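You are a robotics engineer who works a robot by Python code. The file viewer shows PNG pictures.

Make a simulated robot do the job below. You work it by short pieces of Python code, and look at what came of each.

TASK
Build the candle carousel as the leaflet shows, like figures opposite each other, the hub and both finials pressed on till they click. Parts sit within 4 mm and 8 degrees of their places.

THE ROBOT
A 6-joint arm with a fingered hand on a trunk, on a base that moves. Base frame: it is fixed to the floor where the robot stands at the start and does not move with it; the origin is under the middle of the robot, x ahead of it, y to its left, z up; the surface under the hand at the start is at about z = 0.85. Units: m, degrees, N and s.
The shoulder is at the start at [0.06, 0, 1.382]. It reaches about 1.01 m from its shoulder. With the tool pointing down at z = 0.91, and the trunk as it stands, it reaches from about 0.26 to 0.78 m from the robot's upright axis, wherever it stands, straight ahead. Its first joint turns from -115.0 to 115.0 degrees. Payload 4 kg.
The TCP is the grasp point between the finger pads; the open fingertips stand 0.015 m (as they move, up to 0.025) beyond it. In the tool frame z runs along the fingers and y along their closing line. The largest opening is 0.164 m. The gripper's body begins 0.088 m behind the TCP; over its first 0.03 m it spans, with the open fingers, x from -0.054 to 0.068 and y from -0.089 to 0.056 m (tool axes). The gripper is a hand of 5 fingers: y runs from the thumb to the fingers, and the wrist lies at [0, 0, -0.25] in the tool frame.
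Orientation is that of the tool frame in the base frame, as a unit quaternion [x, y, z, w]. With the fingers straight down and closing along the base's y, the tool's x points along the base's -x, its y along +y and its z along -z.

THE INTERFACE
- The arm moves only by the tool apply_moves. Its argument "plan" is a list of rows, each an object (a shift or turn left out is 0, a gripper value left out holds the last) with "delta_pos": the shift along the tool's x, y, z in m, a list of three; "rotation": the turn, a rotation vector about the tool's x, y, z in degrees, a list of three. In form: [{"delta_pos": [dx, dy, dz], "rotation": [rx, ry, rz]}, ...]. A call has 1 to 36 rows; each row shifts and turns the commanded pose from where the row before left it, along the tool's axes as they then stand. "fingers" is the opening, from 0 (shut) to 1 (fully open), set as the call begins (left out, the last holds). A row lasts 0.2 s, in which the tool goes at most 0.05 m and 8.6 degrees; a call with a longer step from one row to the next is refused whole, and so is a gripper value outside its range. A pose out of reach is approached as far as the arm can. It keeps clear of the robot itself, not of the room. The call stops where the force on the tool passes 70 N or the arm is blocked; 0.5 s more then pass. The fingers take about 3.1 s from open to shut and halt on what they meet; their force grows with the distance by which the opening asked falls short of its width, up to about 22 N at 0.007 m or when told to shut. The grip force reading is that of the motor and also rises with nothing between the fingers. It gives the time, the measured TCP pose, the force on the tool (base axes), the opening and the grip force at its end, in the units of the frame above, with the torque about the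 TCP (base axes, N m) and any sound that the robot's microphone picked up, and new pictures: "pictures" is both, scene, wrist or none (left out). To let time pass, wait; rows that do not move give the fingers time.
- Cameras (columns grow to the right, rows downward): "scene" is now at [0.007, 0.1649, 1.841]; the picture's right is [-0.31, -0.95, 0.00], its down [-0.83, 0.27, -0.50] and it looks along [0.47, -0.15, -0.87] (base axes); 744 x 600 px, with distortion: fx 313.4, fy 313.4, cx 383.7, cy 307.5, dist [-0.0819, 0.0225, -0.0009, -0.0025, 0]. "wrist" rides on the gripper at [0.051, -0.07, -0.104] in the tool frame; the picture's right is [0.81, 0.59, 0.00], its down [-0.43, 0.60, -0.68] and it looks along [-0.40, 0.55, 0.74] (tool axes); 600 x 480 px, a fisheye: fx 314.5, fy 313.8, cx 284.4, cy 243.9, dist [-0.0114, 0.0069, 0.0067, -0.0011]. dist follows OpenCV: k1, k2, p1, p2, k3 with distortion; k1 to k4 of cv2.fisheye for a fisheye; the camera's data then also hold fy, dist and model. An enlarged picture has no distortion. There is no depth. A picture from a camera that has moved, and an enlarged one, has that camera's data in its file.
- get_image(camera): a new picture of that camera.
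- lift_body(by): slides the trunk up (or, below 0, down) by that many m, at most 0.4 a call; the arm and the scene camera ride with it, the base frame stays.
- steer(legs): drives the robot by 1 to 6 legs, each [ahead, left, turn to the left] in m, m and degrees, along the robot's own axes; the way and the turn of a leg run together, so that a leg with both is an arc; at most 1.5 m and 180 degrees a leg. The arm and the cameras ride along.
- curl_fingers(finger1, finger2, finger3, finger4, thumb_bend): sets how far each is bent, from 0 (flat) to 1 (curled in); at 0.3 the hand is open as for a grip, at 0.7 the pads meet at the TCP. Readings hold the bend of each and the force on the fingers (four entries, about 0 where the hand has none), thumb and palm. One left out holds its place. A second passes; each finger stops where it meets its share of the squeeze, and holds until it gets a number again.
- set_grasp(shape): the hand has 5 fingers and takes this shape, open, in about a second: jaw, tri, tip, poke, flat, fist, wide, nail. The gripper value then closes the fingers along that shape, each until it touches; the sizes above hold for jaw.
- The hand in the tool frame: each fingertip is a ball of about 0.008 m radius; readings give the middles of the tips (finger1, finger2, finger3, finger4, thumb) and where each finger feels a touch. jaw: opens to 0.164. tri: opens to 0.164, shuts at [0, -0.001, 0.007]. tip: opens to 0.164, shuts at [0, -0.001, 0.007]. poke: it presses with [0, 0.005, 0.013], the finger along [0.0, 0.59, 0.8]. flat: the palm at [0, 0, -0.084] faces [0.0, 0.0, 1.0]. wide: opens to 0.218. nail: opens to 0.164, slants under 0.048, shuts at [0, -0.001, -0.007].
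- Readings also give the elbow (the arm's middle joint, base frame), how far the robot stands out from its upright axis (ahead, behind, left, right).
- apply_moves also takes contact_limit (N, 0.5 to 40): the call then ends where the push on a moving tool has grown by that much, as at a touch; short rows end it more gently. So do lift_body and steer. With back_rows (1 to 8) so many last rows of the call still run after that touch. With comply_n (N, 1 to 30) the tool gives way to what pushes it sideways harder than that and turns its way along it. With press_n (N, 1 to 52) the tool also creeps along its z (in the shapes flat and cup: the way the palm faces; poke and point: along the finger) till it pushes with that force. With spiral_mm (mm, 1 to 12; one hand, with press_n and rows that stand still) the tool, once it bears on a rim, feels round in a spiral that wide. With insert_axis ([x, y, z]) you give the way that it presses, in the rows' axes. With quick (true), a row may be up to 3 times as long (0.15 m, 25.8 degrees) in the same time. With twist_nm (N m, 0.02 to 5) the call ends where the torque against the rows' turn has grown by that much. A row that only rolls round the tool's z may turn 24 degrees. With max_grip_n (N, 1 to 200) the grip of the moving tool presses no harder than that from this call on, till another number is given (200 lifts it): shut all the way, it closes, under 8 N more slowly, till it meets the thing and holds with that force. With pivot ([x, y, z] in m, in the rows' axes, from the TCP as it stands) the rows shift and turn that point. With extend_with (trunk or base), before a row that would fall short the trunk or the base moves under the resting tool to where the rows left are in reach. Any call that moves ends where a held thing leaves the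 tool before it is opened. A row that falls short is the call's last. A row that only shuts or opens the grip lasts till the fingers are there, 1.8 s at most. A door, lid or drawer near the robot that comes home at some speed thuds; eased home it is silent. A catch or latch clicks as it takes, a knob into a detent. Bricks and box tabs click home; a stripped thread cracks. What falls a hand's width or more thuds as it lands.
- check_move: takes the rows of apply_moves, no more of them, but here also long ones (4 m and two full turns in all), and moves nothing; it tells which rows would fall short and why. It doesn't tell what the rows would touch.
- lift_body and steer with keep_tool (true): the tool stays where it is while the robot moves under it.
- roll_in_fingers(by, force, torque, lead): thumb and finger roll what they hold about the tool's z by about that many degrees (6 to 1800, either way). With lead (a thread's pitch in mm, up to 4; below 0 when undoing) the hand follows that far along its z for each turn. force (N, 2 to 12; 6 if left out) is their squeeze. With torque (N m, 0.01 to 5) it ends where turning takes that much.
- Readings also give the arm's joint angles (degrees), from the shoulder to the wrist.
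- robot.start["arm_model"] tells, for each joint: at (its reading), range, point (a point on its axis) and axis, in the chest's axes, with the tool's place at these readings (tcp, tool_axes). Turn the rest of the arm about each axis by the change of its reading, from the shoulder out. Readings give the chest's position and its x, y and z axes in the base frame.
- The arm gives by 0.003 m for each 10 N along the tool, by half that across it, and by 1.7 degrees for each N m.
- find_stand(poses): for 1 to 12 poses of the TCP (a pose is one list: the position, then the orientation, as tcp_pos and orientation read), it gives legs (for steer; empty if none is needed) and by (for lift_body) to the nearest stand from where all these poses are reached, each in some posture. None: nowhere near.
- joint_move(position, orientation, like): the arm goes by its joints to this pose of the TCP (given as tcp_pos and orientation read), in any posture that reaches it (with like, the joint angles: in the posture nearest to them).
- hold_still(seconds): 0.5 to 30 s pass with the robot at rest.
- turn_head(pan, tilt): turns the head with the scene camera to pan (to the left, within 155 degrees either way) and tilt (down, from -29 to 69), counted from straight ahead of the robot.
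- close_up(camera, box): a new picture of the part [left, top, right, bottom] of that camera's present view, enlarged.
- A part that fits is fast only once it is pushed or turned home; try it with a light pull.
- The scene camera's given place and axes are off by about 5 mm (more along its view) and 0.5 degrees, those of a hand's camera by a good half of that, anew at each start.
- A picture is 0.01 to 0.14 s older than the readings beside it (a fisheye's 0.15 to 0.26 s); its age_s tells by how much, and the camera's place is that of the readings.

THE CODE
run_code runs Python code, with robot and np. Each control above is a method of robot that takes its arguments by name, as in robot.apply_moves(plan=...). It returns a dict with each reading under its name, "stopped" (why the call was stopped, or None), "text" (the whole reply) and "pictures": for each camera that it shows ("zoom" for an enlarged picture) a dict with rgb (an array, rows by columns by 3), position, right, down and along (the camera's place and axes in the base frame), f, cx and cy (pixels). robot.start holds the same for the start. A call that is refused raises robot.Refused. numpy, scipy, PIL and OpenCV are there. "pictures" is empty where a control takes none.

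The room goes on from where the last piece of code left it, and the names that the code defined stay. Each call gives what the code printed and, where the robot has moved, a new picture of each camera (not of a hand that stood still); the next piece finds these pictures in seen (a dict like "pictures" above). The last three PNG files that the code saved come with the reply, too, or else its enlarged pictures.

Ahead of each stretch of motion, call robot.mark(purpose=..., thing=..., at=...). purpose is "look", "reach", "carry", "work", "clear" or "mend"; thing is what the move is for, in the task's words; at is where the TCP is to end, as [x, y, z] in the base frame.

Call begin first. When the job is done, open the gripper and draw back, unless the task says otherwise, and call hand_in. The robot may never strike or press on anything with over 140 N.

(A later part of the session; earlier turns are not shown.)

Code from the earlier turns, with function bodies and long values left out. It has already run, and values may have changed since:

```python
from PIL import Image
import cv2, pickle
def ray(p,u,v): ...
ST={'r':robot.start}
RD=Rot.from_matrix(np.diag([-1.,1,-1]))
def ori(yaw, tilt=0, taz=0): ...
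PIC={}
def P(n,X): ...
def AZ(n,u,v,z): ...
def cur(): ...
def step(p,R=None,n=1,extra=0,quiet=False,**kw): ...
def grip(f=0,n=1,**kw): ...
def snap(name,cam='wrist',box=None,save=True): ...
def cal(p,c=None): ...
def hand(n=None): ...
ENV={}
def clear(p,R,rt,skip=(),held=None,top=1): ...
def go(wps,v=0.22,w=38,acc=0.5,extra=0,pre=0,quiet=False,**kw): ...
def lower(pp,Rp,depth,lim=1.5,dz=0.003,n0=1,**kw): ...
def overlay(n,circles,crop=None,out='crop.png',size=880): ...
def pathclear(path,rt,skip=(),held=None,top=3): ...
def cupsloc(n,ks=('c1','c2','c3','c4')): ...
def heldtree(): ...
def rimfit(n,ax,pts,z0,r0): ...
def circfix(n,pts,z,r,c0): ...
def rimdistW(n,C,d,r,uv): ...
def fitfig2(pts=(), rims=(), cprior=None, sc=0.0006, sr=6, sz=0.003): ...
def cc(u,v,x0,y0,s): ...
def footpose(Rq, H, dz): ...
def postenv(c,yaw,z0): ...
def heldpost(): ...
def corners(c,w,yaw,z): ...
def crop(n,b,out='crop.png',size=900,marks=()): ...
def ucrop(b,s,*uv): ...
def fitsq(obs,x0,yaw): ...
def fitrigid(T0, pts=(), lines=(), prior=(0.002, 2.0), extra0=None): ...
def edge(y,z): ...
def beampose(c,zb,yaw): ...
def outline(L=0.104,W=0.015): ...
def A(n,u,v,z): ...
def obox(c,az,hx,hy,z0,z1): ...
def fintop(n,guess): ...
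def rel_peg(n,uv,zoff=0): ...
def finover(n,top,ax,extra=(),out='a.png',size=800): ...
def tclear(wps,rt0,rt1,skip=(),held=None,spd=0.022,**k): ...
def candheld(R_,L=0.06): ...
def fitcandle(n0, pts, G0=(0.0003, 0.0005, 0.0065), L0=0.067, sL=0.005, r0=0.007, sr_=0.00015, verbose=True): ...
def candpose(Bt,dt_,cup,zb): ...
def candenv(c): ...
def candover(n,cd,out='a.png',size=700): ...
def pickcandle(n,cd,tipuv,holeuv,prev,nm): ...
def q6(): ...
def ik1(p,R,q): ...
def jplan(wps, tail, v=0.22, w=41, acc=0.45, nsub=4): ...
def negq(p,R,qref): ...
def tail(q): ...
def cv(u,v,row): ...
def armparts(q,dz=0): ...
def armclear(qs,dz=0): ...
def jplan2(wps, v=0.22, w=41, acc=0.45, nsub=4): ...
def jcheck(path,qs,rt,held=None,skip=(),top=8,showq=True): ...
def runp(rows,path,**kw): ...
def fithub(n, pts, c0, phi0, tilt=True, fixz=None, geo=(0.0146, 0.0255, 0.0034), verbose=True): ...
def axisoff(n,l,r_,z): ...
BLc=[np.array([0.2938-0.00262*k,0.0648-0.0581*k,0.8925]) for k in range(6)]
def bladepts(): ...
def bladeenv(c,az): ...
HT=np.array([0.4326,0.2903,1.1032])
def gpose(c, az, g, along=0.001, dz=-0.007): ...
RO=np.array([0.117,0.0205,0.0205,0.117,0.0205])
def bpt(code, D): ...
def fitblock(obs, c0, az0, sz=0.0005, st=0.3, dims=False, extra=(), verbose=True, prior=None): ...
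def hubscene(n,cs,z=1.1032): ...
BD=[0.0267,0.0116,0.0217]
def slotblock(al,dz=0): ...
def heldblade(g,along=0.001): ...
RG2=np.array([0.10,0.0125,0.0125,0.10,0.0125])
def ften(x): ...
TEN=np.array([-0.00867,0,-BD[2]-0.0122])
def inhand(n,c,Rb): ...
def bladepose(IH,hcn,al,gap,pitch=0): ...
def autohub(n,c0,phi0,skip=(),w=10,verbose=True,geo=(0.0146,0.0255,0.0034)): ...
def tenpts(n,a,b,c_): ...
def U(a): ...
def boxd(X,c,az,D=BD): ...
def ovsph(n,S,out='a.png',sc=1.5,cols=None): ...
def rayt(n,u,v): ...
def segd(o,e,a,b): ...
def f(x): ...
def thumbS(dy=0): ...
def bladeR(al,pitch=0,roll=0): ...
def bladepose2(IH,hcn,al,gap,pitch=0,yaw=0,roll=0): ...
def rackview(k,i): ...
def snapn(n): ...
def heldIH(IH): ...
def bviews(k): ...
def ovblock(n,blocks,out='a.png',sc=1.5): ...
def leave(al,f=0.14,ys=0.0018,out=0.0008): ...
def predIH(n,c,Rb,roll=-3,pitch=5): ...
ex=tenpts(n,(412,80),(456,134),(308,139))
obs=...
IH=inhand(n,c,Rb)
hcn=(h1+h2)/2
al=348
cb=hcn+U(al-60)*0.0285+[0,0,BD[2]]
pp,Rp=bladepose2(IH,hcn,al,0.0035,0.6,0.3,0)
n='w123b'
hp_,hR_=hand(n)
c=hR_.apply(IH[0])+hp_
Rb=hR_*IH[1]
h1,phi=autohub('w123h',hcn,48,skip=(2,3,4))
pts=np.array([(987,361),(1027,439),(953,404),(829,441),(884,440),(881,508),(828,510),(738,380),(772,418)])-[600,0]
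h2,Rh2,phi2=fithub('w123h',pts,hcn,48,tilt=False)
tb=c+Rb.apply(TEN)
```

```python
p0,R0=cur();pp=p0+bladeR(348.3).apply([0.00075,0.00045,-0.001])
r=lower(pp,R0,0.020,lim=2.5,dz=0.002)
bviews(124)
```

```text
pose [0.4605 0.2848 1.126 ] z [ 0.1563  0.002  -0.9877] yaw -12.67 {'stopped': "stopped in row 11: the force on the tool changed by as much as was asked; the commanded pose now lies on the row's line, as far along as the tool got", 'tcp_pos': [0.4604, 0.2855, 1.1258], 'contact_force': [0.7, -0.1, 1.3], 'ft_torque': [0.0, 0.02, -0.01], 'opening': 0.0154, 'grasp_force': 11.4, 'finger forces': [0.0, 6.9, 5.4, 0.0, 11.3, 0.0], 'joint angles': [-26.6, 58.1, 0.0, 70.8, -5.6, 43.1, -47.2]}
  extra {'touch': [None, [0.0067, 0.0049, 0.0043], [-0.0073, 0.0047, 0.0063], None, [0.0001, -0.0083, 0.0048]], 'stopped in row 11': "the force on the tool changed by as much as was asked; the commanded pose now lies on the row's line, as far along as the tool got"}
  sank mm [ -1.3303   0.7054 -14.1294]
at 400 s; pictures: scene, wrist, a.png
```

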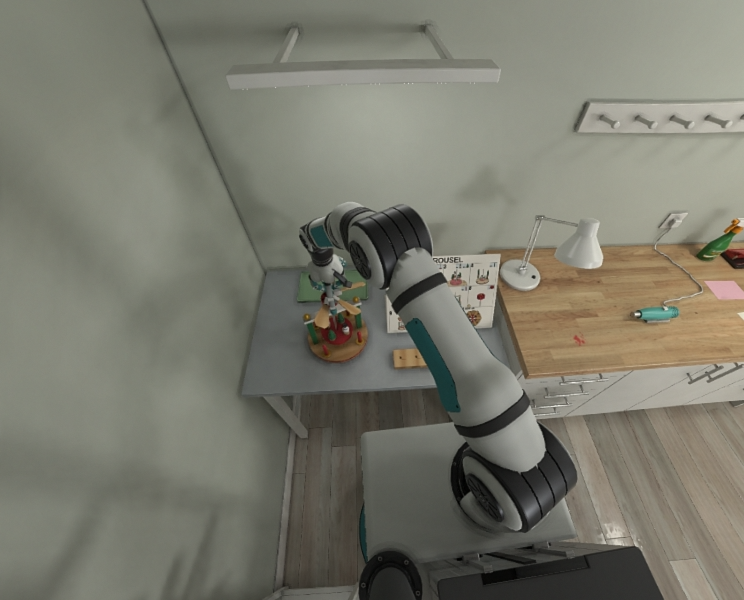

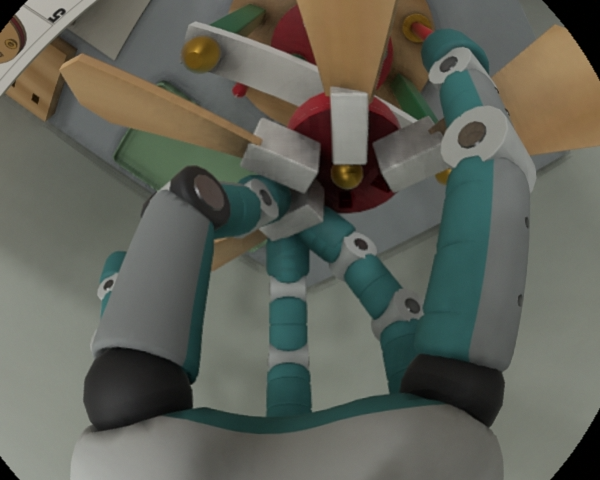

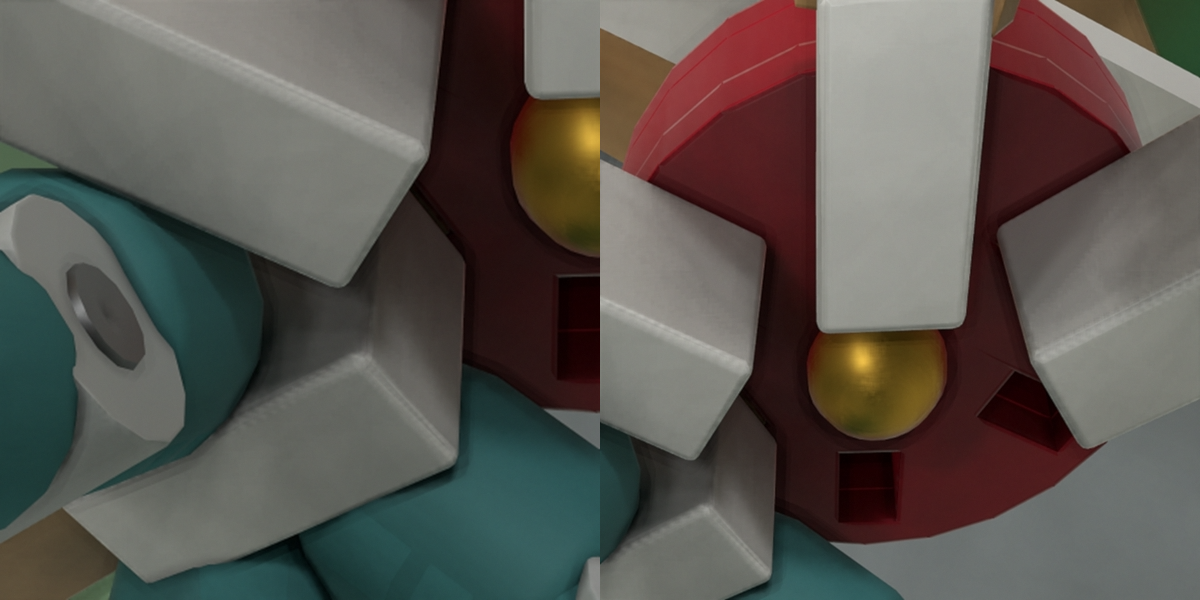

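```python
ENV['b348']=bladeenv(hcn+U(348)*0.0285+[0,0,BD[2]],348)
leave(348)
bviews(125)
```

```text
pose [0.4671 0.2859 1.1562] z [ 0.1554  0.0023 -0.9878] yaw -12.67 {'stopped': None, 'tcp_pos': [0.4681, 0.2853, 1.1562], 'contact_force': [0.1, 0.6, 0.0], 'ft_torque': [0.02, 0.01, -0.02], 'opening': 0.0224, 'grasp_force': 0.0, 'finger forces': [0.1, 0.0, 0.0, 0.1, 0.0, 0.1], 'joint angles': [-26.4, 56.0, 0.0, 69.8, -5.2, 46.2, -47.8]}
  moved mm [ 6.5431  1.0939 30.1705]
[[0.1115, -0.0359, -0.0094], [0.0107, 0.0149, 0.006], [-0.0105, 0.0146, 0.0048], [-0.1099, -0.0343, -0.0076], [-0.0004, -0.0188, 0.0059]]
at 401 s; pictures: scene, wrist, a.png
```

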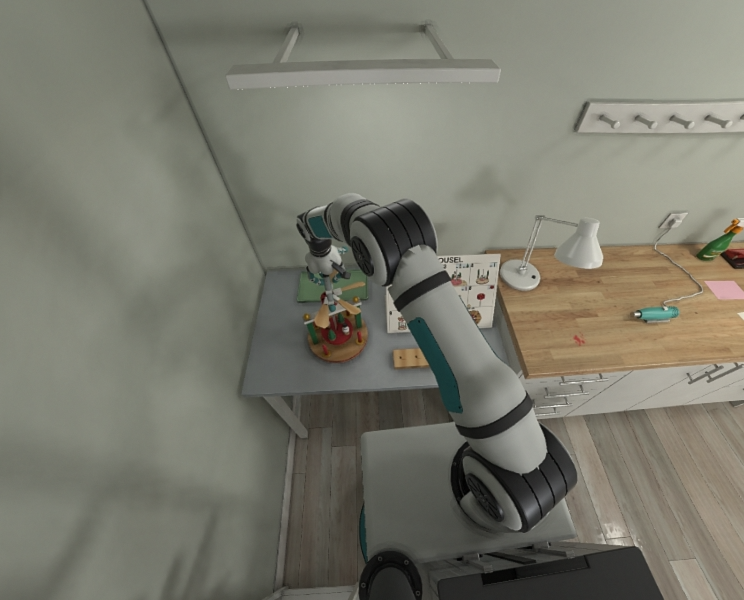

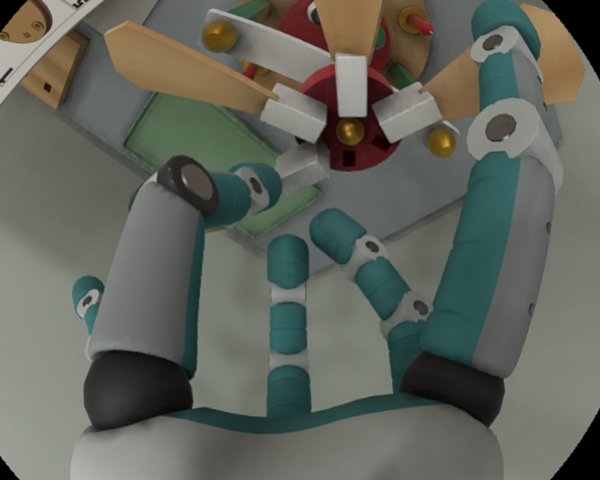

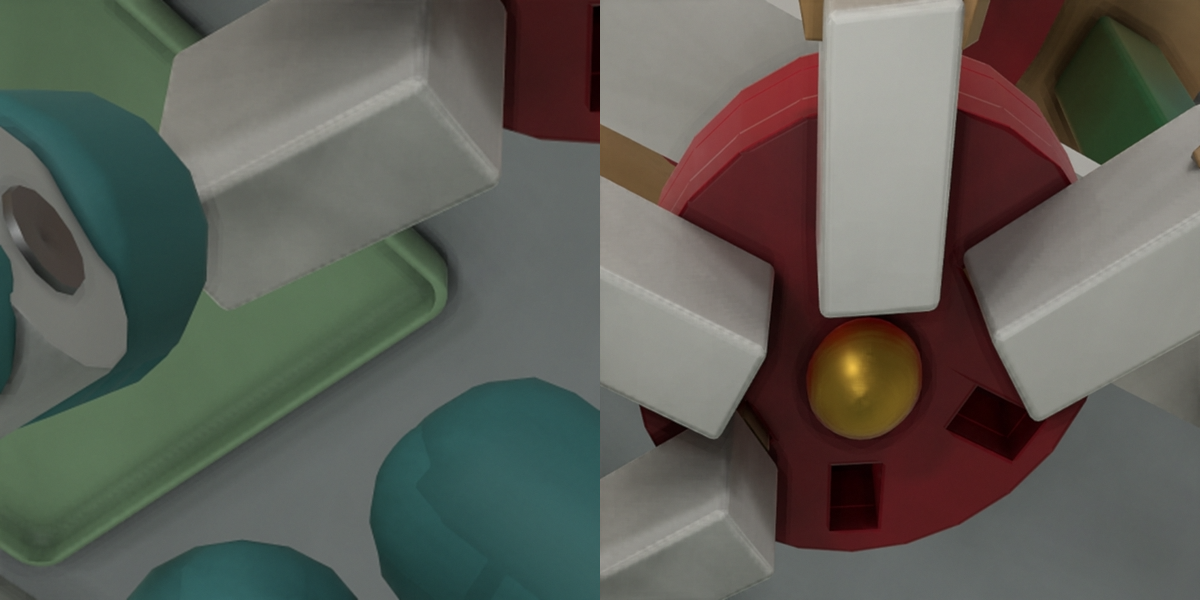

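```python
n='w125b';h='w125h'
h1,phi=autohub(h,hcn,48.3,skip=(2,3,4,5))
obs=[(n,(-1,-1,0),424,79),(n,(-1,1,0),499,183),(n,(1,1,0),224,312),(n,(1,-1,-1),176,54),(h,(-1,-1,0),124,511),(h,(-1,1,0),175,573),(h,(-1,1,-1),177,466),(n,((-1,-1,0),(1,-1,0)),205,198)]
c4,R4=fitblock(obs,hcn+U(348)*0.0285+[0,0,.0217],348,sz=.003,st=5)
obs=[(h,(-1,-1,-1),174,266),(h,(-1,-1,0),166,352),(h,(-1,1,0),115,440),(h,((-1,-1,-1),(1,-1,-1)),10,181),(h,((-1,-1,0),(1,-1,0)),4,264),(h,((-1,1,0),(1,1,0)),4,388)]
c3,R3=fitblock(obs,hcn+U(288)*0.0285+[0,0,.0217],288,sz=.003,st=3)
obs=[(h,(-1,1,-1),363,256),(h,(-1,1,0),397,336),(h,(-1,-1,0),435,423),(h,((-1,1,-1),(1,1,-1)),590,105),(h,((-1,1,0),(1,1,0)),596,214),(h,((-1,-1,0),(1,-1,0)),596,334)]
c1,R1=fitblock(obs,hcn+U(168)*0.0285+[0,0,.0217],168,sz=.003,st=3)
for c_,R_,a in((c4,R4,300),(c3,R3,240),(c1,R1,120)):print(bladeR(phi+a).inv().apply(c_+R_.apply(TEN)-h1-U(phi+a)*0.02005)*1000)
ovblock(h,[(c4,R4),(c3,R3),(c1,R1)])
```

```text
w125h auto hub [0.4322 0.2904 1.1023] 47.93 n 46 inl 0.74
block [0.4622 0.2857 1.1256] az,roll,pitch [347.98  -3.18   2.9 ] [] res [ 1.3 -1.1  0.1 -1.8  1.  -0.4 -2.4  1.9 -0.8  1.1 -1.2  0.2 -0.1  0.2  0.   1.3  0.7  1.1  0.4  0.5  0.4 -3.9  0.7 -0.6  0.6] sd [0.32 0.32 0.63 0.3  0.32 0.26]
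block [0.4403 0.2606 1.1268] az,roll,pitch [287.48   1.21   2.79] [] res [ 0.8  0.1  0.3 -1.1 -0.3 -0.5  0.5  0.3  0.3 -0.8  2.1 -1.2  1.2  0.4  0.9] sd [0.5  0.48 1.21 0.43 0.52 0.45]
block [0.4025 0.2969 1.1239] az,roll,pitch [168.45  -0.61   3.55] [] res [ 0.1 -1.1 -0.5  2.1 -0.7  0.1 -2.9  1.2  0.  -1.2 -0.3  0.7  0.2 -0.2  1.2] sd [0.28 0.59 1.09 0.47 0.47 0.57]
[ -0.0198  -0.1846 -10.0631]
[ 0.4999 -0.6104 -8.9029]
[ -0.4017  -0.5728 -11.6667]
at 401 s; pictures: a.png
```

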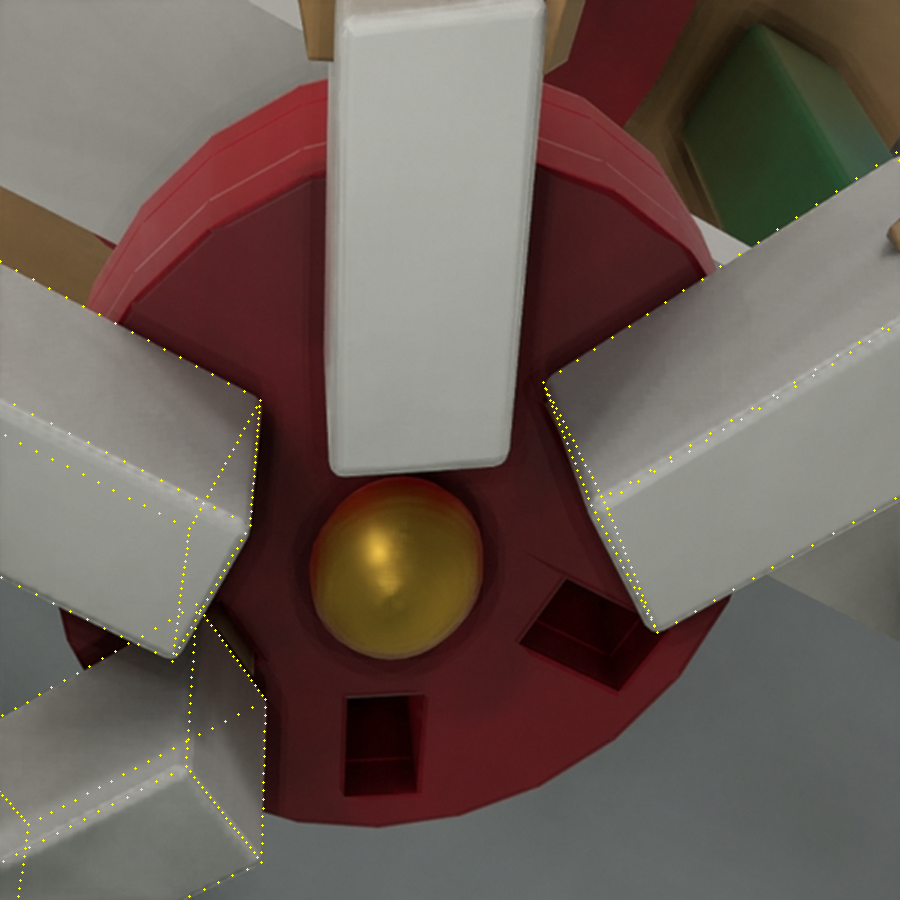

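```python
def simview(n,ph,Rh,blocks,slots,out='a.png',box=(130,110,400,330),sc=3.5):
    hp_,hR_=hand(n);T=lambda X:hR_.apply(Rh.inv().apply(np.array(X)-ph))+hp_
    im=PIC[n]['rgb'][box[1]:box[3],box[0]:box[2]];im=cv2.resize(im,None,fx=sc,fy=sc,interpolation=cv2.INTER_CUBIC)
    def line(A,B,col):
        Q=(P(n,T(A+(B-A)*np.linspace(0,1,12)[:,None]))-box[:2]+.5)*sc;cv2.polylines(im,[Q.astype(np.int32)],False,col,1)
    def bx(f,col):
        C=[(a,b,d) for a in(-1,1) for b in(-1,1) for d in(0,-1)]
        for i in C:
            for j in C:
                if i<j and sum(x!=y for x,y in zip(i,j))==1:line(f(i),f(j),col)
    for k,(c_,R_) in enumerate(blocks):
        bx(lambda i:c_+R_.apply(bpt(i,BD)),(255,255,0) if k==0 else (0,255,255))
        if k==0:bx(lambda i:c_+R_.apply(TEN+[i[0]*.005,i[1]*.003,(1+i[2])*.012]),(255,128,0))
    for a in slots:
        Cs=[hcn+U(a)*r_+U(a+90)*w_ for r_,w_ in((.0146,-.0034),(.0255,-.0034),(.0255,.0034),(.0146,.0034))]
        for i in range(4):line(Cs[i],Cs[(i+1)%4],(255,0,255))
    for a in range(0,360,15):line(hcn+U(a)*.031,hcn+U(a+15)*.031,(255,0,0))
    Image.fromarray(im).save(out)
cbk=lambda a,dz=0:hcn+U(a)*0.0285+[0,0,BD[2]+dz]
ph,Rh=gpose(cbk(108,0.017),108,2,0.003,-0.0065)
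simview('w122',ph,Rh,[(cbk(108,0.017),bladeR(108))]+[(cbk(a),bladeR(a)) for a in(168,228,288,348)],[108,48])
```

```text
at 401 s; pictures: a.png
```

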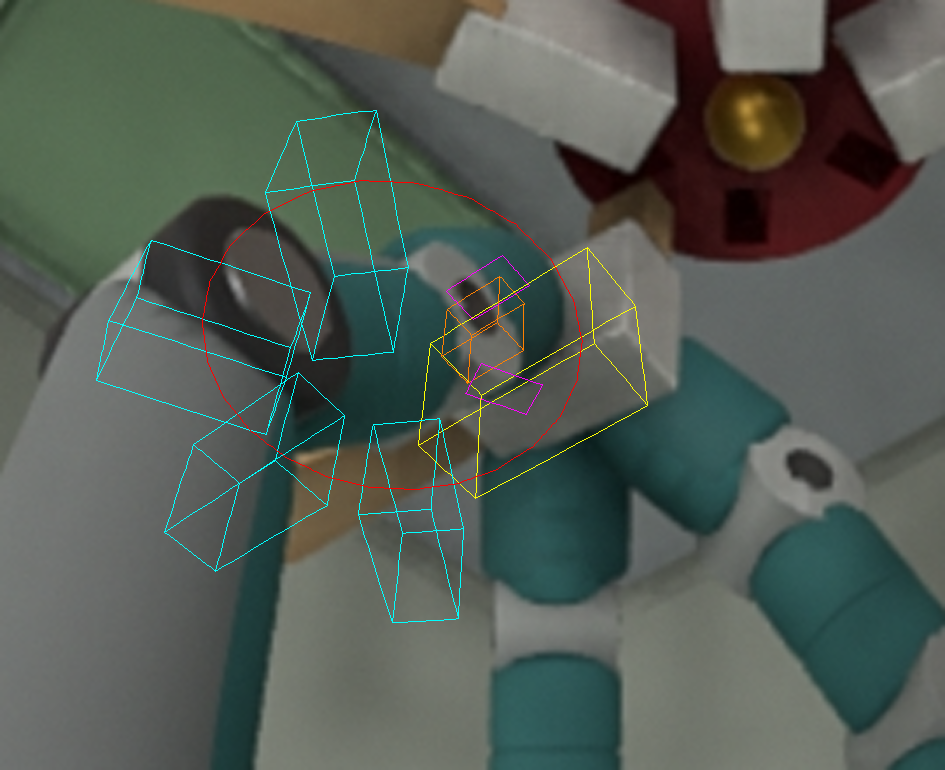

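```python
print(robot.start['arm_model']['joints'][6] if 'joints' in robot.start['arm_model'] else robot.start['arm_model'])
q=np.array(q6());print(q)
for al_ in(48,88,98,108):
    for lean in(-3,0,4,9):
        R=ori(al_+1,lean,al_+180);p=cbk(al_)+U(al_)*0.003
        s_=q.copy();s_[5]=-90+28-al_
        print(al_,lean,np.round(ik1(p,R,s_),1),np.round(R.apply([0,0,1]),2))
```

```text
{'at': [24.87, 16.37, 0.0, 119.06, -0.02, 44.56, -114.83], 'range': [[-112.0, 112.0], [-18.0, 155.0], [0.0, 0.0], [2.0, 147.0], [-164.0, 164.0], [-81.0, 81.0], [-172.0, 172.0]], 'point': [[0.0586, -0.0002, -0.0996], [0.0585, -0.0003, 0.0004], [0.0855, -0.0128, 0.102], [0.1823, -0.0578, 0.328], [0.2899, -0.1077, 0.2633], [0.4651, -0.1888, 0.0676], [0.4652, -0.1888, -0.0024]], 'axis': [[0.0011, 0.0002, -1.0], [0.4205, 0.9073, 0.0006], [0.0, 0.0, 0.0], [0.4205, 0.9073, 0.0006], [0.6374, -0.295, -0.7118], [0.4202, 0.9074, 0.0003], [0.001, -0.0001, -1.0]], 'slides': [False, False, False, False, False, False, False], 'tcp': [0.4654, -0.1888, -0.1824], 'tool_axes': [[-1.0, 0.0003, -0.001], [0.0003, 1.0, -0.0001], [0.001, -0.0001, -1.0]]}
[-26.4  56.   69.8  -5.2  46.2 -47.8]
48 -3 [ -27.9   67.9   51.8   -1.1   63.  -110.8] [-0.04 -0.04 -1.  ]
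48 0 [ -27.6   65.3   56.9    0.1   57.7 -111.8] [ 0.  0. -1.]
48 4 [ -27.1   62.2   62.9    2.    51.1 -113.4] [ 0.05  0.05 -1.  ]
48 9 [ -26.4   59.    69.5    5.    43.1 -116.3] [ 0.1   0.12 -0.99]
88 -3 [ -29.9   63.9   59.6   -2.9   58.  -147.8] [-0.   -0.05 -1.  ]
88 0 [ -28.9   62.6   62.1    0.1   55.2 -150.4] [ 0.  0. -1.]
88 4 [ -27.7   61.1   65.1    4.5   51.9 -154.4] [ 0.    0.07 -1.  ]
88 9 [ -26.    59.6   68.4   10.8   48.2 -160.2] [ 0.01  0.16 -0.99]
98 -3 [ -30.2   62.6   62.1   -3.3   56.3 -157.3] [ 0.01 -0.05 -1.  ]
98 0 [ -29.1   61.7   63.8    0.1   54.4 -160.2] [ 0.  0. -1.]
98 4 [ -27.8   60.7   65.8    4.9   52.1 -164.5] [-0.01  0.07 -1.  ]
98 9 [ -26.    59.8   68.    11.3   49.9 -170.4] [-0.02  0.15 -0.99]
108 -3 [ -30.3   61.3   64.7   -3.5   54.6 -166.9] [ 0.02 -0.05 -1.  ]
108 0 [ -29.3   60.8   65.6    0.1   53.5 -170.1] [ 0.  0. -1.]
108 4 [ -27.8   60.3   66.6    5.1   52.4 -174.6] [-0.02  0.07 -1.  ]
108 9 [ -26.    60.    67.5   11.5   51.7 -180.4] [-0.05  0.15 -0.99]
at 401 s; pictures: none, as the robot has not moved
```

```python
p0,R0=cur()
BLc[4]=BLc[4]+[-0.0003,0.0008,0.0003];BLc[5]=BLc[5]+[-0.0003,0.0008,0.0003]
hv,Rv=gpose(BLc[4],177.5,1,0.003,-0.0075);hv=hv+[0,0,.032]
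wps=[(p0+[-0.005,-0.035,.024],ori(-22),.2),([0.36,0.03,1.15],ori(-100),.22),(hv+[0.003,0.012,.08],ori(-176),.22),(hv,Rv,.15)]
path,qs=jplan2(wps)
rows=jcheck(path,qs,RO)
```

```text
[[-26, 56, 69, -5, 48, -48], [-23, 55, 67, -1, 56, -44], [-19, 51, 76, 0, 53, -32], [-16, 47, 85, 0, 48, -19], [-12, 43, 93, 0, 44, -7], [-8, 41, 99, 0, 40, 5], [-3, 39, 104, 0, 37, 17], [1, 41, 107, 0, 32, 28], [6, 44, 108, 0, 28, 40], [10, 48, 109, 0, 24, 51], [15, 52, 108, 0, 21, 62], [18, 58, 105, 0, 17, 69], [19, 65, 100, 0, 15, 72]]
clearance [(20.0, 'blade4', 1, 26), (20.8, 'b348', 4, 0), (23.6, 'b288', 4, 0), (26.9, 'b228', 0, 0), (28.8, 'b168', 0, 0), (29.1, 'blade5', 2, 26), (32.6, 'hub', 1, 0), (37.8, 'rack', 4, 26)]
arm to lamp (0.176, 3, 8, array([0.118, 0.101, 1.623]))
26 rows; max 8.2 0.028 every row is in reach
at 401 s; pictures: scene, wrist
```

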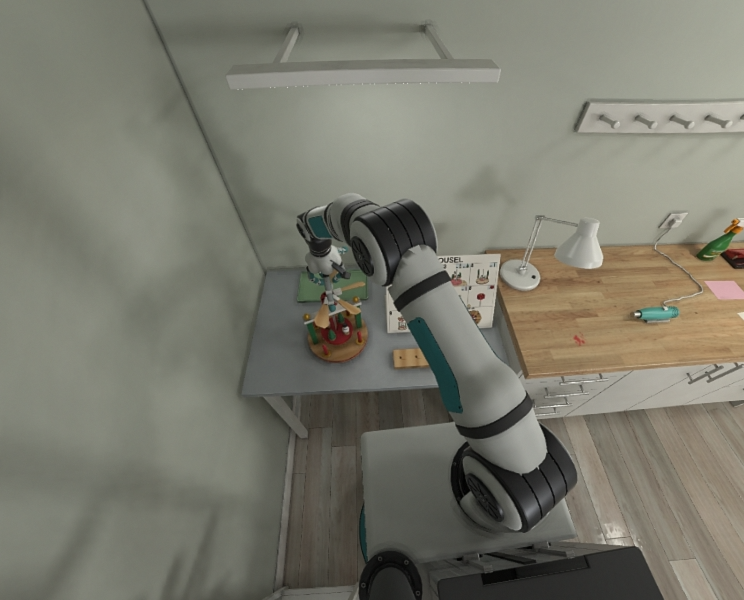

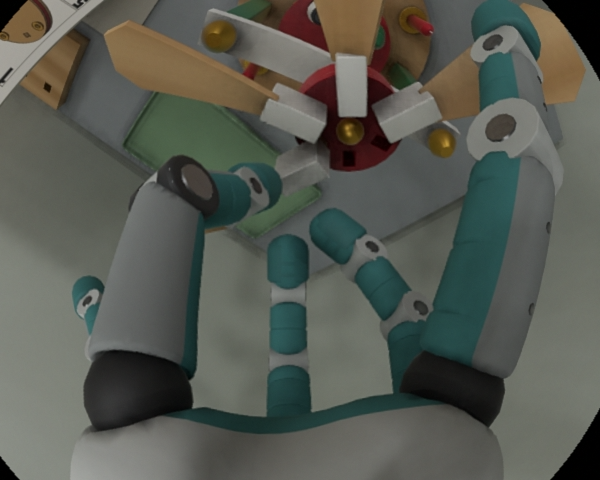

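```python
robot.mark(purpose='reach',thing='blade',at=[float(x) for x in hv-[0,0,.032]])
r=runp(rows,path,fingers=0.16)
rackview(126,4)
snap('s126','scene',box=[302,274,370,330],save=False);Image.fromarray(PIC['s126']['rgb']).save('b.png')
```

```text
pose [ 0.2803 -0.168   0.9232] z [-0.0046 -0.0008 -1.    ] yaw 177.35 {'stopped': None, 'tcp_pos': [0.2803, -0.168, 0.9236], 'contact_force': [-0.3, 0.2, -0.6], 'ft_torque': [-0.03, 0.0, 0.0], 'opening': 0.0273, 'grasp_force': 0.0, 'finger forces': [0.0, 0.0, 0.0, 0.0, 0.0, 0.0], 'joint angles': [19.1, 65.4, 0.0, 99.9, -0.3, 14.8, 73.5]}
err [ 0.362   0.0745 -0.6002] [-0.0443  0.2643 -0.1507]
at 408 s; pictures: scene, wrist, a.png, b.png
```

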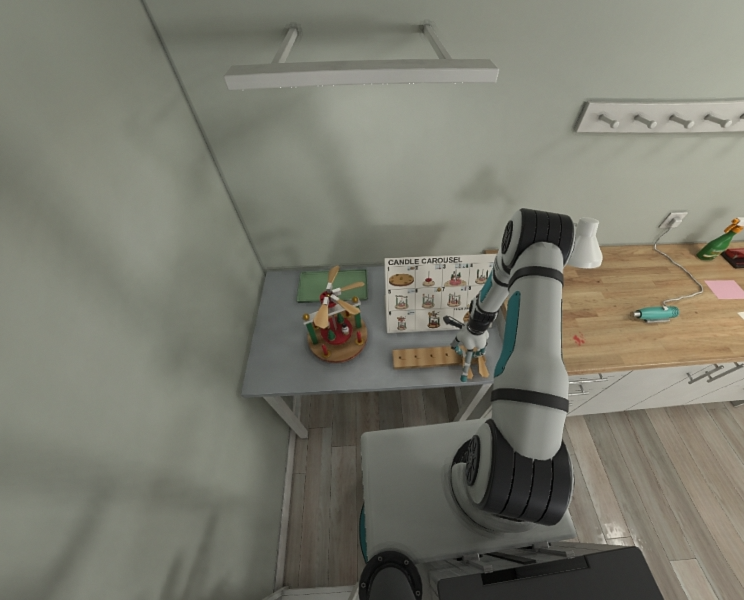

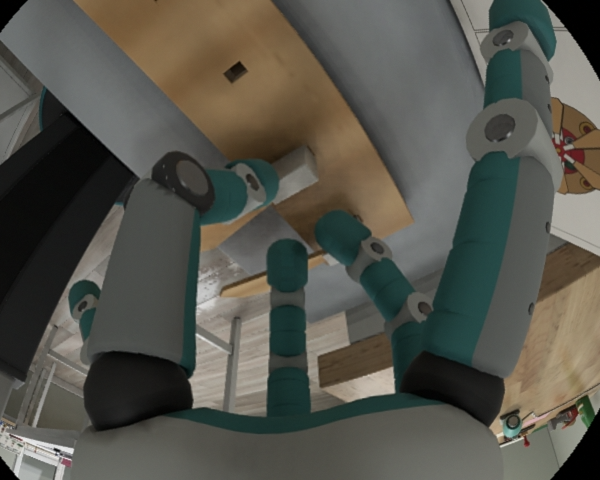

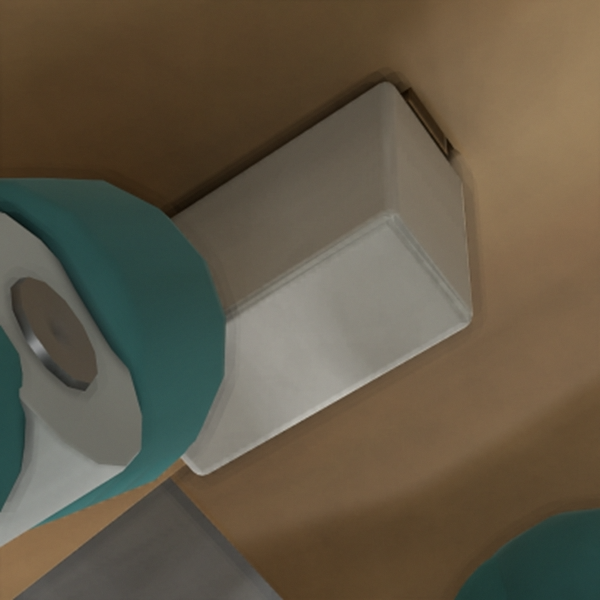

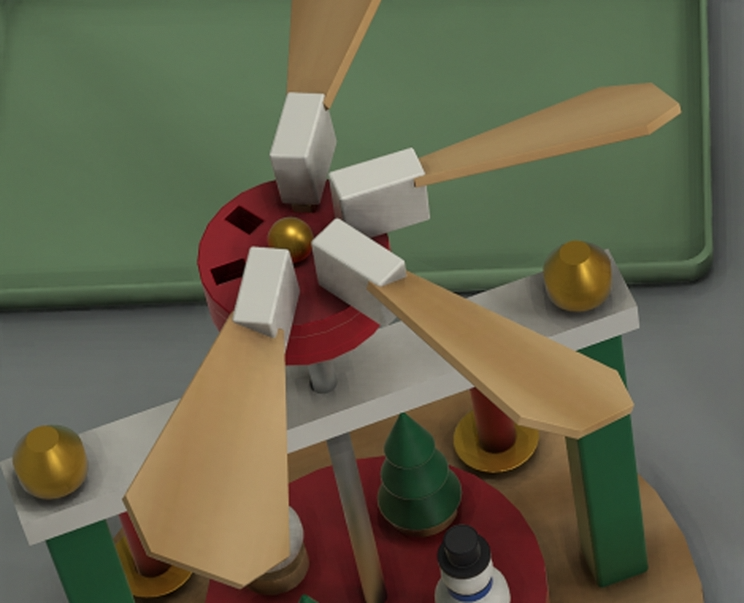

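```python
n='w126z'
obs=[(n,(-1,-1,0),392,212),(n,(-1,1,0),474,320),(n,(-1,-1,-1),389,79),(n,(-1,1,-1),463,184),(n,(1,1,0),200,478),
(n,((-1,-1,-1),(1,-1,-1)),171,218),(n,((-1,-1,0),(1,-1,0)),227,318)]
c,Rb=fitblock(obs,BLc[4],177,st=3,sz=0.001);print(BLc[4])
pk,Rk=gpose(c,177.5,1,0.003,-0.0075);print(pk,pk-cur()[0])
assert np.linalg.norm(c-BLc[4])<0.003
go([(pk+[0,0,.017],Rk,.08),(pk,Rk,.07)],acc=.3)
r=grip(0.05,max_grip_n=12)
snap('w127b','wrist',box=[250,156,344,250],save=False);snap('w127','wrist',save=False)
Image.fromarray(PIC['w127b']['rgb']).save('a.png')
```

```text
block [ 0.2833 -0.1658  0.8926] az,roll,pitch [177.23   0.11   2.42] [] res [ 0.4 -0.3  0.1 -0.6 -1.   0.7 -0.1  0.5 -0.2 -0.1  0.4 -0.2  0.3 -0.4  0.1  0.7 -2.5 -0.2  0.   0.8] sd [0.17 0.26 0.51 0.27 0.31 0.32]
[ 0.283  -0.1668  0.8928]
[ 0.2802 -0.1671  0.8916] [-0.0001  0.0009 -0.0316]
pose [ 0.2807 -0.1669  0.8912] z [ 0.0004 -0.0014 -1.    ] yaw 177.45 {'stopped': None, 'tcp_pos': [0.2805, -0.1669, 0.8905], 'contact_force': [-0.5, -0.1, -0.1], 'ft_torque': [0.0, 0.0, 0.02], 'opening': 0.0273, 'grasp_force': 0.0, 'finger forces': [0.1, 0.0, 0.0, 0.1, 0.0, 0.0], 'joint angles': [19.0, 70.2, 0.0, 96.5, 0.1, 13.1, 73.2]}
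  err mm [ 0.4704  0.2276 -0.4004] deg [-0.083  -0.0252 -0.0502]
pose [ 0.281  -0.1668  0.8912] z [ 0.001  -0.0022 -1.    ] yaw 177.43 {'stopped': None, 'tcp_pos': [0.281, -0.1669, 0.8908], 'contact_force': [0.9, 0.4, 0.6], 'ft_torque': [0.01, 0.03, 0.0], 'opening': 0.0163, 'grasp_force': 12.4, 'finger forces': [0.0, 5.2, 5.3, 0.0, 9.6, 0.0], 'joint angles': [19.0, 70.2, 0.0, 96.5, 0.2, 13.0, 73.1]}
  extra {'mean force': [-0.06, 0.06, 0.03], 'touch': [None, [0.0058, 0.006, 0.0048], [-0.0073, 0.0071, 0.0039], None, [0.0002, -0.0082, 0.0048]]}
  tips [[0.1066, -0.0347, -0.005], [0.0068, 0.0108, 0.0046], [-0.0069, 0.0121, 0.0053], [-0.1065, -0.0342, -0.0049], [-0.0003, -0.013, 0.005]]
at 410 s; pictures: scene, wrist, a.png
```

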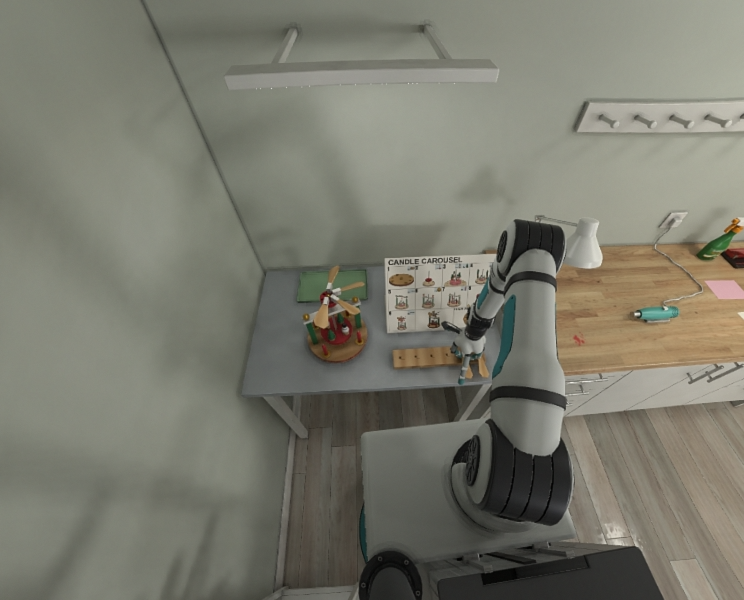

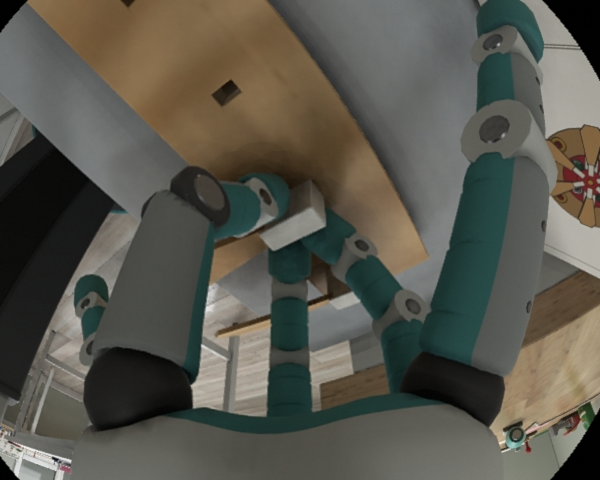

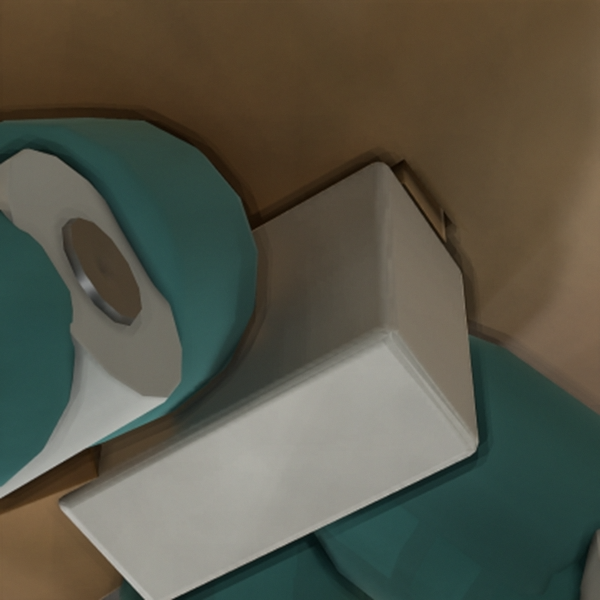

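```python
n='w127b'
obs=[(n,(-1,-1,0),391,332),(n,(-1,1,0),480,451),(n,(-1,-1,-1),382,159),(n,(1,-1,0),56,501),(n,(-1,1,-1),462,269),(n,((-1,1,0),(1,1,0)),180,596)]
hp_,hR_=hand(n)
c,Rb=fitblock(obs,hp_+[0,0,0.002],177,sz=.002,st=5)
IH=predIH(n,c,Rb,-2,5);print(IH[0]*1000)
ENV.pop('blade4',None)
hcn=np.array([0.4322,0.2903,1.1017]);al=48
ENV['b348']=bladeenv(cbk(348,0.002),348)
hp,hR=bladepose2(IH,hcn,al,0.013,0.5,0);print(hp)
p0,R0=cur()
wps=[(p0+[0,0,.025],R0,.06),(p0+[0.003,0.012,.11],ori(-163),.22),([0.32,-0.04,1.13],ori(-95),.22),([0.39,0.17,1.185],ori(-15),.22),(hp+[-0.001,-0.012,0.032],ori(38),.2),(hp+[0.0,0,0.016],hR,.15),(hp,hR,.08)]
path,qs=jplan2(wps)
rows=jcheck(path,qs,RG2,held=heldIH(IH),skip=('rack',),top=10)
p,R=bladepose2(IH,hcn,al,-0.012,0.5,0);print(clear(p,R,RG2,top=6))
```

```text
block [ 0.2836 -0.1655  0.8945] az,roll,pitch [175.64   2.     1.78] [] res [ 0.   0.3 -0.2 -0.3 -0.2  0.2  0.9  0.9 -0.8  0.2 -1.2  0.6 -0.8 -0.7  0.7 -1.   0.6  0.4  0.4] sd [0.19 0.31 0.45 0.35 0.37 0.33]
[ 1.9942 -0.7897 -3.4041]
[0.4524 0.3142 1.1453]
[[19, 70, 96, 0, 13, 74], [19, 67, 99, 0, 14, 73], [18, 58, 105, 0, 17, 61], [15, 51, 108, 0, 21, 47], [12, 47, 110, 0, 23, 34], [8, 43, 111, 0, 27, 21], [5, 39, 111, 0, 30, 9], [1, 37, 110, 0, 33, -4], [-4, 37, 107, 0, 36, -15], [-9, 38, 103, 0, 39, -27], [-13, 39, 98, 0, 42, -39], [-17, 41, 93, 0, 46, -52], [-20, 45, 86, 0, 49, -65], [-23, 49, 78, 0, 53, -78], [-25, 55, 67, 0, 57, -92], [-27, 59, 61, 2, 58, -107], [-27, 61, 62, 4, 54, -115]]
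clearance [(8.5, 'table', 9, 0), (8.6, 'b348', 9, 34), (9.2, 'hub', 9, 34), (14.9, 'blade5', 9, 3), (20.0, 'b288', 0, 34), (22.3, 'b228', 0, 34), (23.8, 'b168', 1, 34), (25.0, 'shaft', 9, 34), (34.6, 'leaflet', 0, 0), (97.8, 'leafback', 9, 22)]
arm to lamp (0.182, 25, 8, array([0.095, 0.092, 1.656]))
34 rows; max 8.2 0.033 every row is in reach
[(-2.1, 'b348', 4), (1.1, 'hub', 1), (10.2, 'b168', 1), (11.0, 'b228', 0), (14.5, 'b288', 0), (21.3, 'shaft', 1)]
at 410 s; pictures: scene, wrist
```

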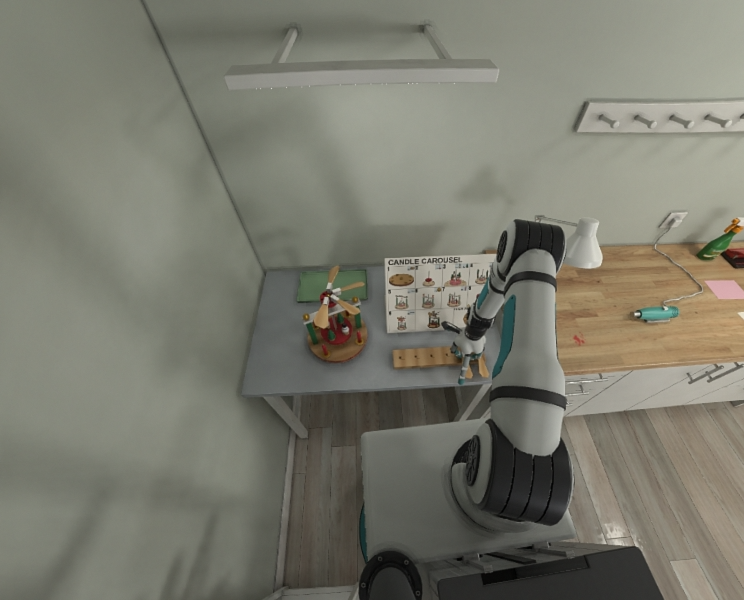

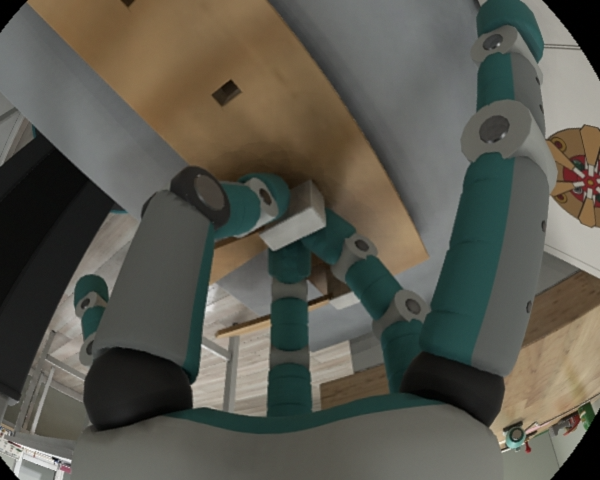

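```python
robot.mark(purpose='carry',thing='blade',at=[float(x) for x in hp-[0,0,.025]])
r=runp(rows,path)
def bviews(k,box=[245,154,341,250]):
    snap('w%db'%k,'wrist',box=box,save=False);snap('w%d'%k,'wrist',save=False)
    uu=P('w%d'%k,hcn);snap('w%dh'%k,'wrist',box=[uu[0]-64,uu[1]-62,uu[0]+64,uu[1]+58],save=False)
    Image.fromarray(np.hstack([PIC['w%db'%k]['rgb'],PIC['w%dh'%k]['rgb']])).save('a.png')
bviews(128)
```

```text
pose [0.4487 0.3139 1.1467] z [ 0.0241  0.0854 -0.9961] yaw 48.76 {'stopped': None, 'tcp_pos': [0.4488, 0.314, 1.1469], 'contact_force': [0.2, 0.8, 0.3], 'ft_torque': [-0.02, -0.01, -0.02], 'opening': 0.0147, 'grasp_force': 11.9, 'finger forces': [0.1, 6.0, 7.6, 0.5, 11.9, 0.0], 'joint angles': [-26.4, 59.4, 0.0, 64.3, 4.8, 52.8, -115.4]}
  extra {'touch': [None, [0.0089, 0.005, 0.0056], [-0.0074, 0.0062, 0.0028], [-0.0822, -0.0224, -0.0081], [0.0002, -0.0076, 0.0051]]}
err [-3.6815 -0.2516  1.4003] [0.1815 0.0033 0.0973]
at 418 s; pictures: scene, wrist, a.png
```

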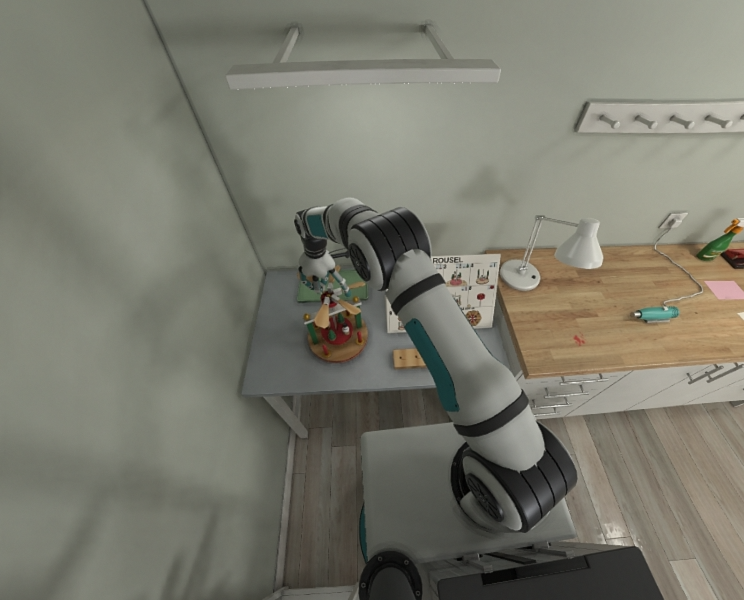

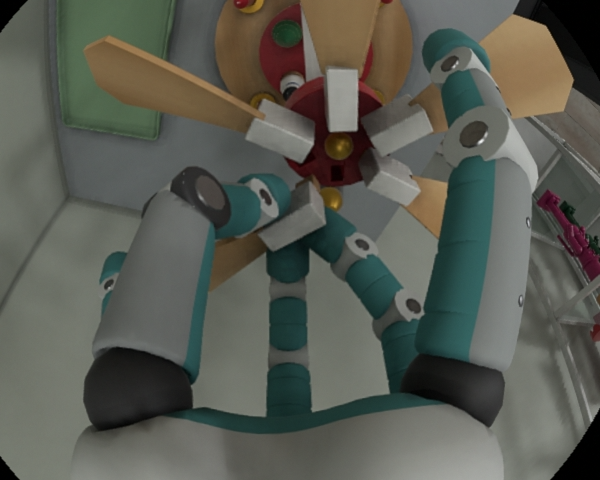

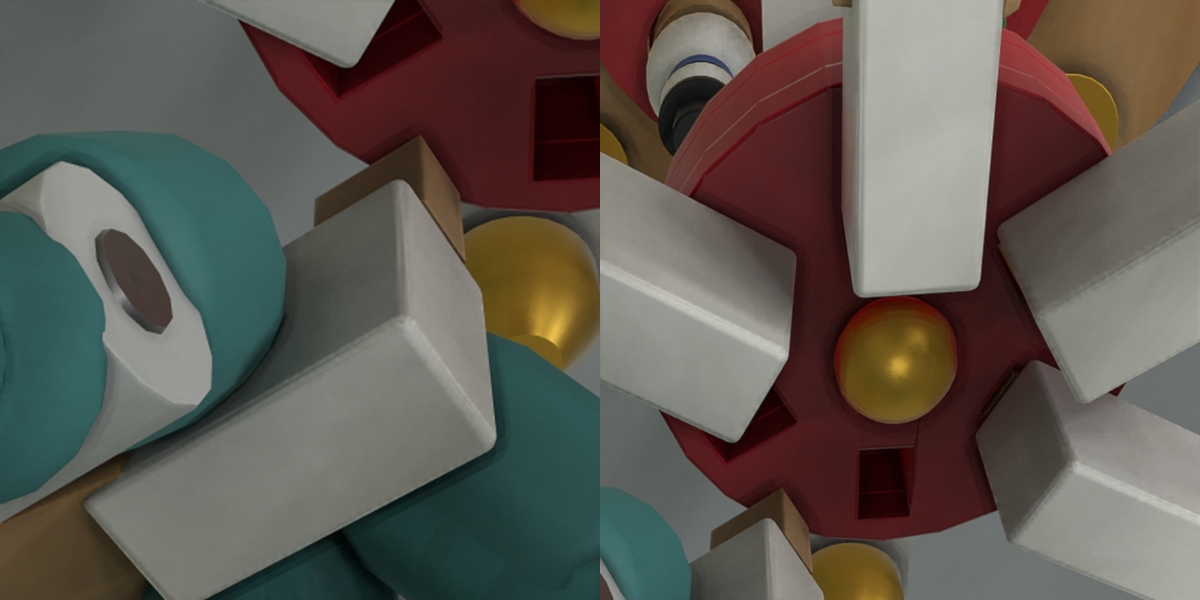

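```python
n='w128b'
obs=[(n,(-1,-1,0),407,319),(n,(-1,1,0),497,443),(n,(-1,-1,-1),402,177),(n,(1,-1,0),82,501),(n,((-1,1,0),(1,1,0)),215,597),(n,(-1,1,-1),482,292),(n,((1,-1,0),(1,1,0)),160,597)]
hp_,hR_=hand(n)
ex=tenpts(n,(420,135),(460,190),(315,198))
c,Rb=fitblock(obs,hp_+[0,0,.002],48,sz=.003,st=10,extra=ex)
IH=inhand(n,c,Rb);print(IH[0]*1000,(bladeR(180).inv()*RD*IH[1]).as_rotvec()*57.3)
h1,phi=autohub('w128h',hcn,48,skip=(2,3,4,5))
pts=np.array([(860,449),(915,447),(909,517),(858,518),(796,420),(727,460)])-[600,0]
h2,Rh2,phi2=fithub('w128h',pts,hcn,48,tilt=False,fixz=0.0005)
tb=c+Rb.apply(TEN)
for h,ph in((h1,phi),(h2,phi2)):print('tenon-slot',bladeR(ph).inv().apply(tb-h-U(ph)*0.02005)*1000)
print(ST['r']['fingertips'])
overlay('w128h',[(h1,0.031,(255,255,0)),(h2,0.031,(0,255,255))],out='a.png')
```

```text
block [0.4487 0.3096 1.1506] az,roll,pitch [48.02  9.3  -5.63] [] res [ 0.2 -0.4 -0.3 -0.8  0.7  0.9  0.7 -0.6 -0.6  0.3  1.   1.  -1.2  0.1  0.3  0.2  1.6 -0.2  0.1  0.1 -0.2  0.7  0.5 -0.4  0.2  0.2  0.6  0.9 -0.6] sd [0.11 0.34 0.38 0.32 0.28 0.26]
[ 2.9686 -2.6515 -4.1926] [  1.7505  10.9813 178.6668]
w128h auto hub [0.4295 0.2922 1.0976] 46.87 n 34 inl 0.94
w128h hub top [0.43   0.2894 1.1017] phi 46.93 tilt [-0.01  0.02] rms px 1.55 n 6
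tenon-slot [ 0.2668  3.3336 18.7739]
tenon-slot [ 2.0029  5.5967 14.6973]
[[0.089, -0.0295, 0.0047], [0.0079, 0.0102, 0.005], [-0.0073, 0.0115, 0.0048], [-0.0899, -0.0286, 0.0051], [0.0, -0.0126, 0.0058]]
at 418 s; pictures: a.png
```

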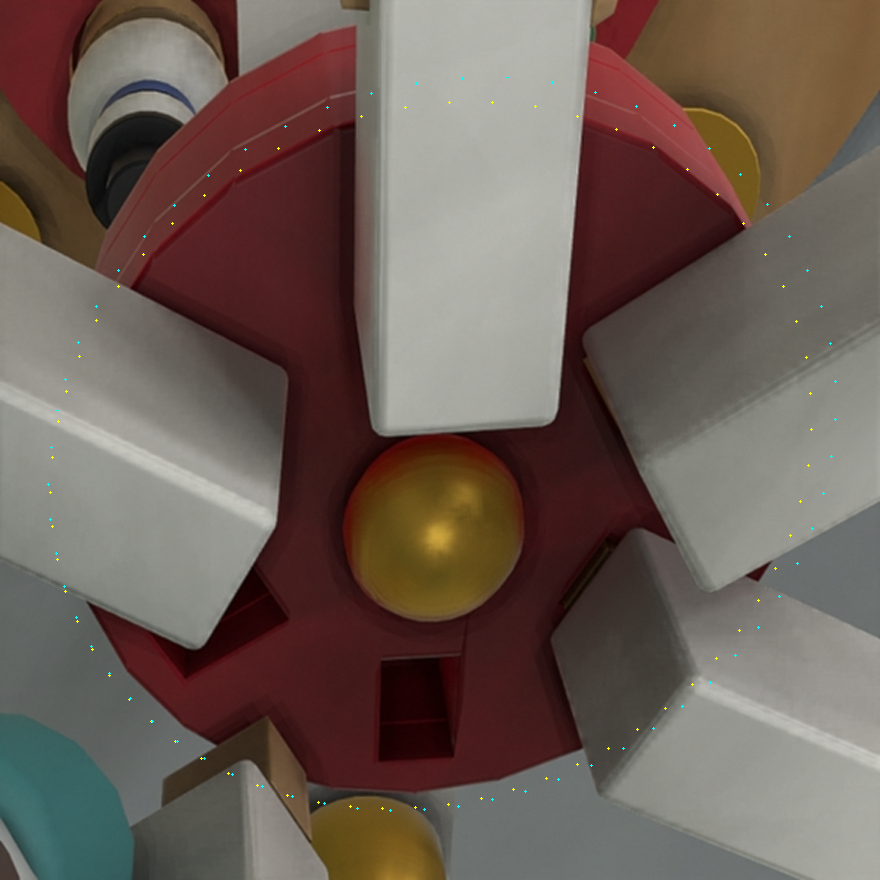

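```python
pts=np.array([(833,107),(897,101),(893,204),(834,209),(1046,177),(1069,228),(987,282),(960,237),(982,350),(1050,380),(1018,429),(951,394),(836,437),(887,434),(886,506),(836,510),(677,420)])-[600,0]
h0,Rh0,ph0=fithub('w107h',pts,HT,48)
rim=np.array([(1104,243),(1104,305),(1080,374),(1035,442),(972,495),(893,523),(816,528),(930,70),(860,70),(788,91),(720,135),(995,85),(1052,128),(1088,182)])-[600,0]
for u_,v_ in rim:
    o,e=ray(cal('w107h'),u_,v_);nz=Rh0.apply([0,0,1]);X=o+e*((h0-o)@nz)/(e@nz)-h0
    print(round(np.linalg.norm(X)*1000,2),round((np.degrees(np.arctan2(X[1],X[0]))-ph0)%360,1),end=' | ')
```

```text
w107h hub top [0.431  0.2909 1.102 ] phi 47.03 tilt [-0.78  0.93] rms px 1.39 n 17
28.99 345.0 | 29.02 329.8 | 28.64 311.9 | 28.81 291.4 | 29.18 270.6 | 28.74 248.7 | 28.73 227.7 | 29.07 46.4 | 29.01 61.2 | 28.93 76.7 | 28.77 93.6 | 29.54 31.9 | 29.37 15.7 | 29.23 0.3 |
at 418 s; pictures: none, as the robot has not moved
```

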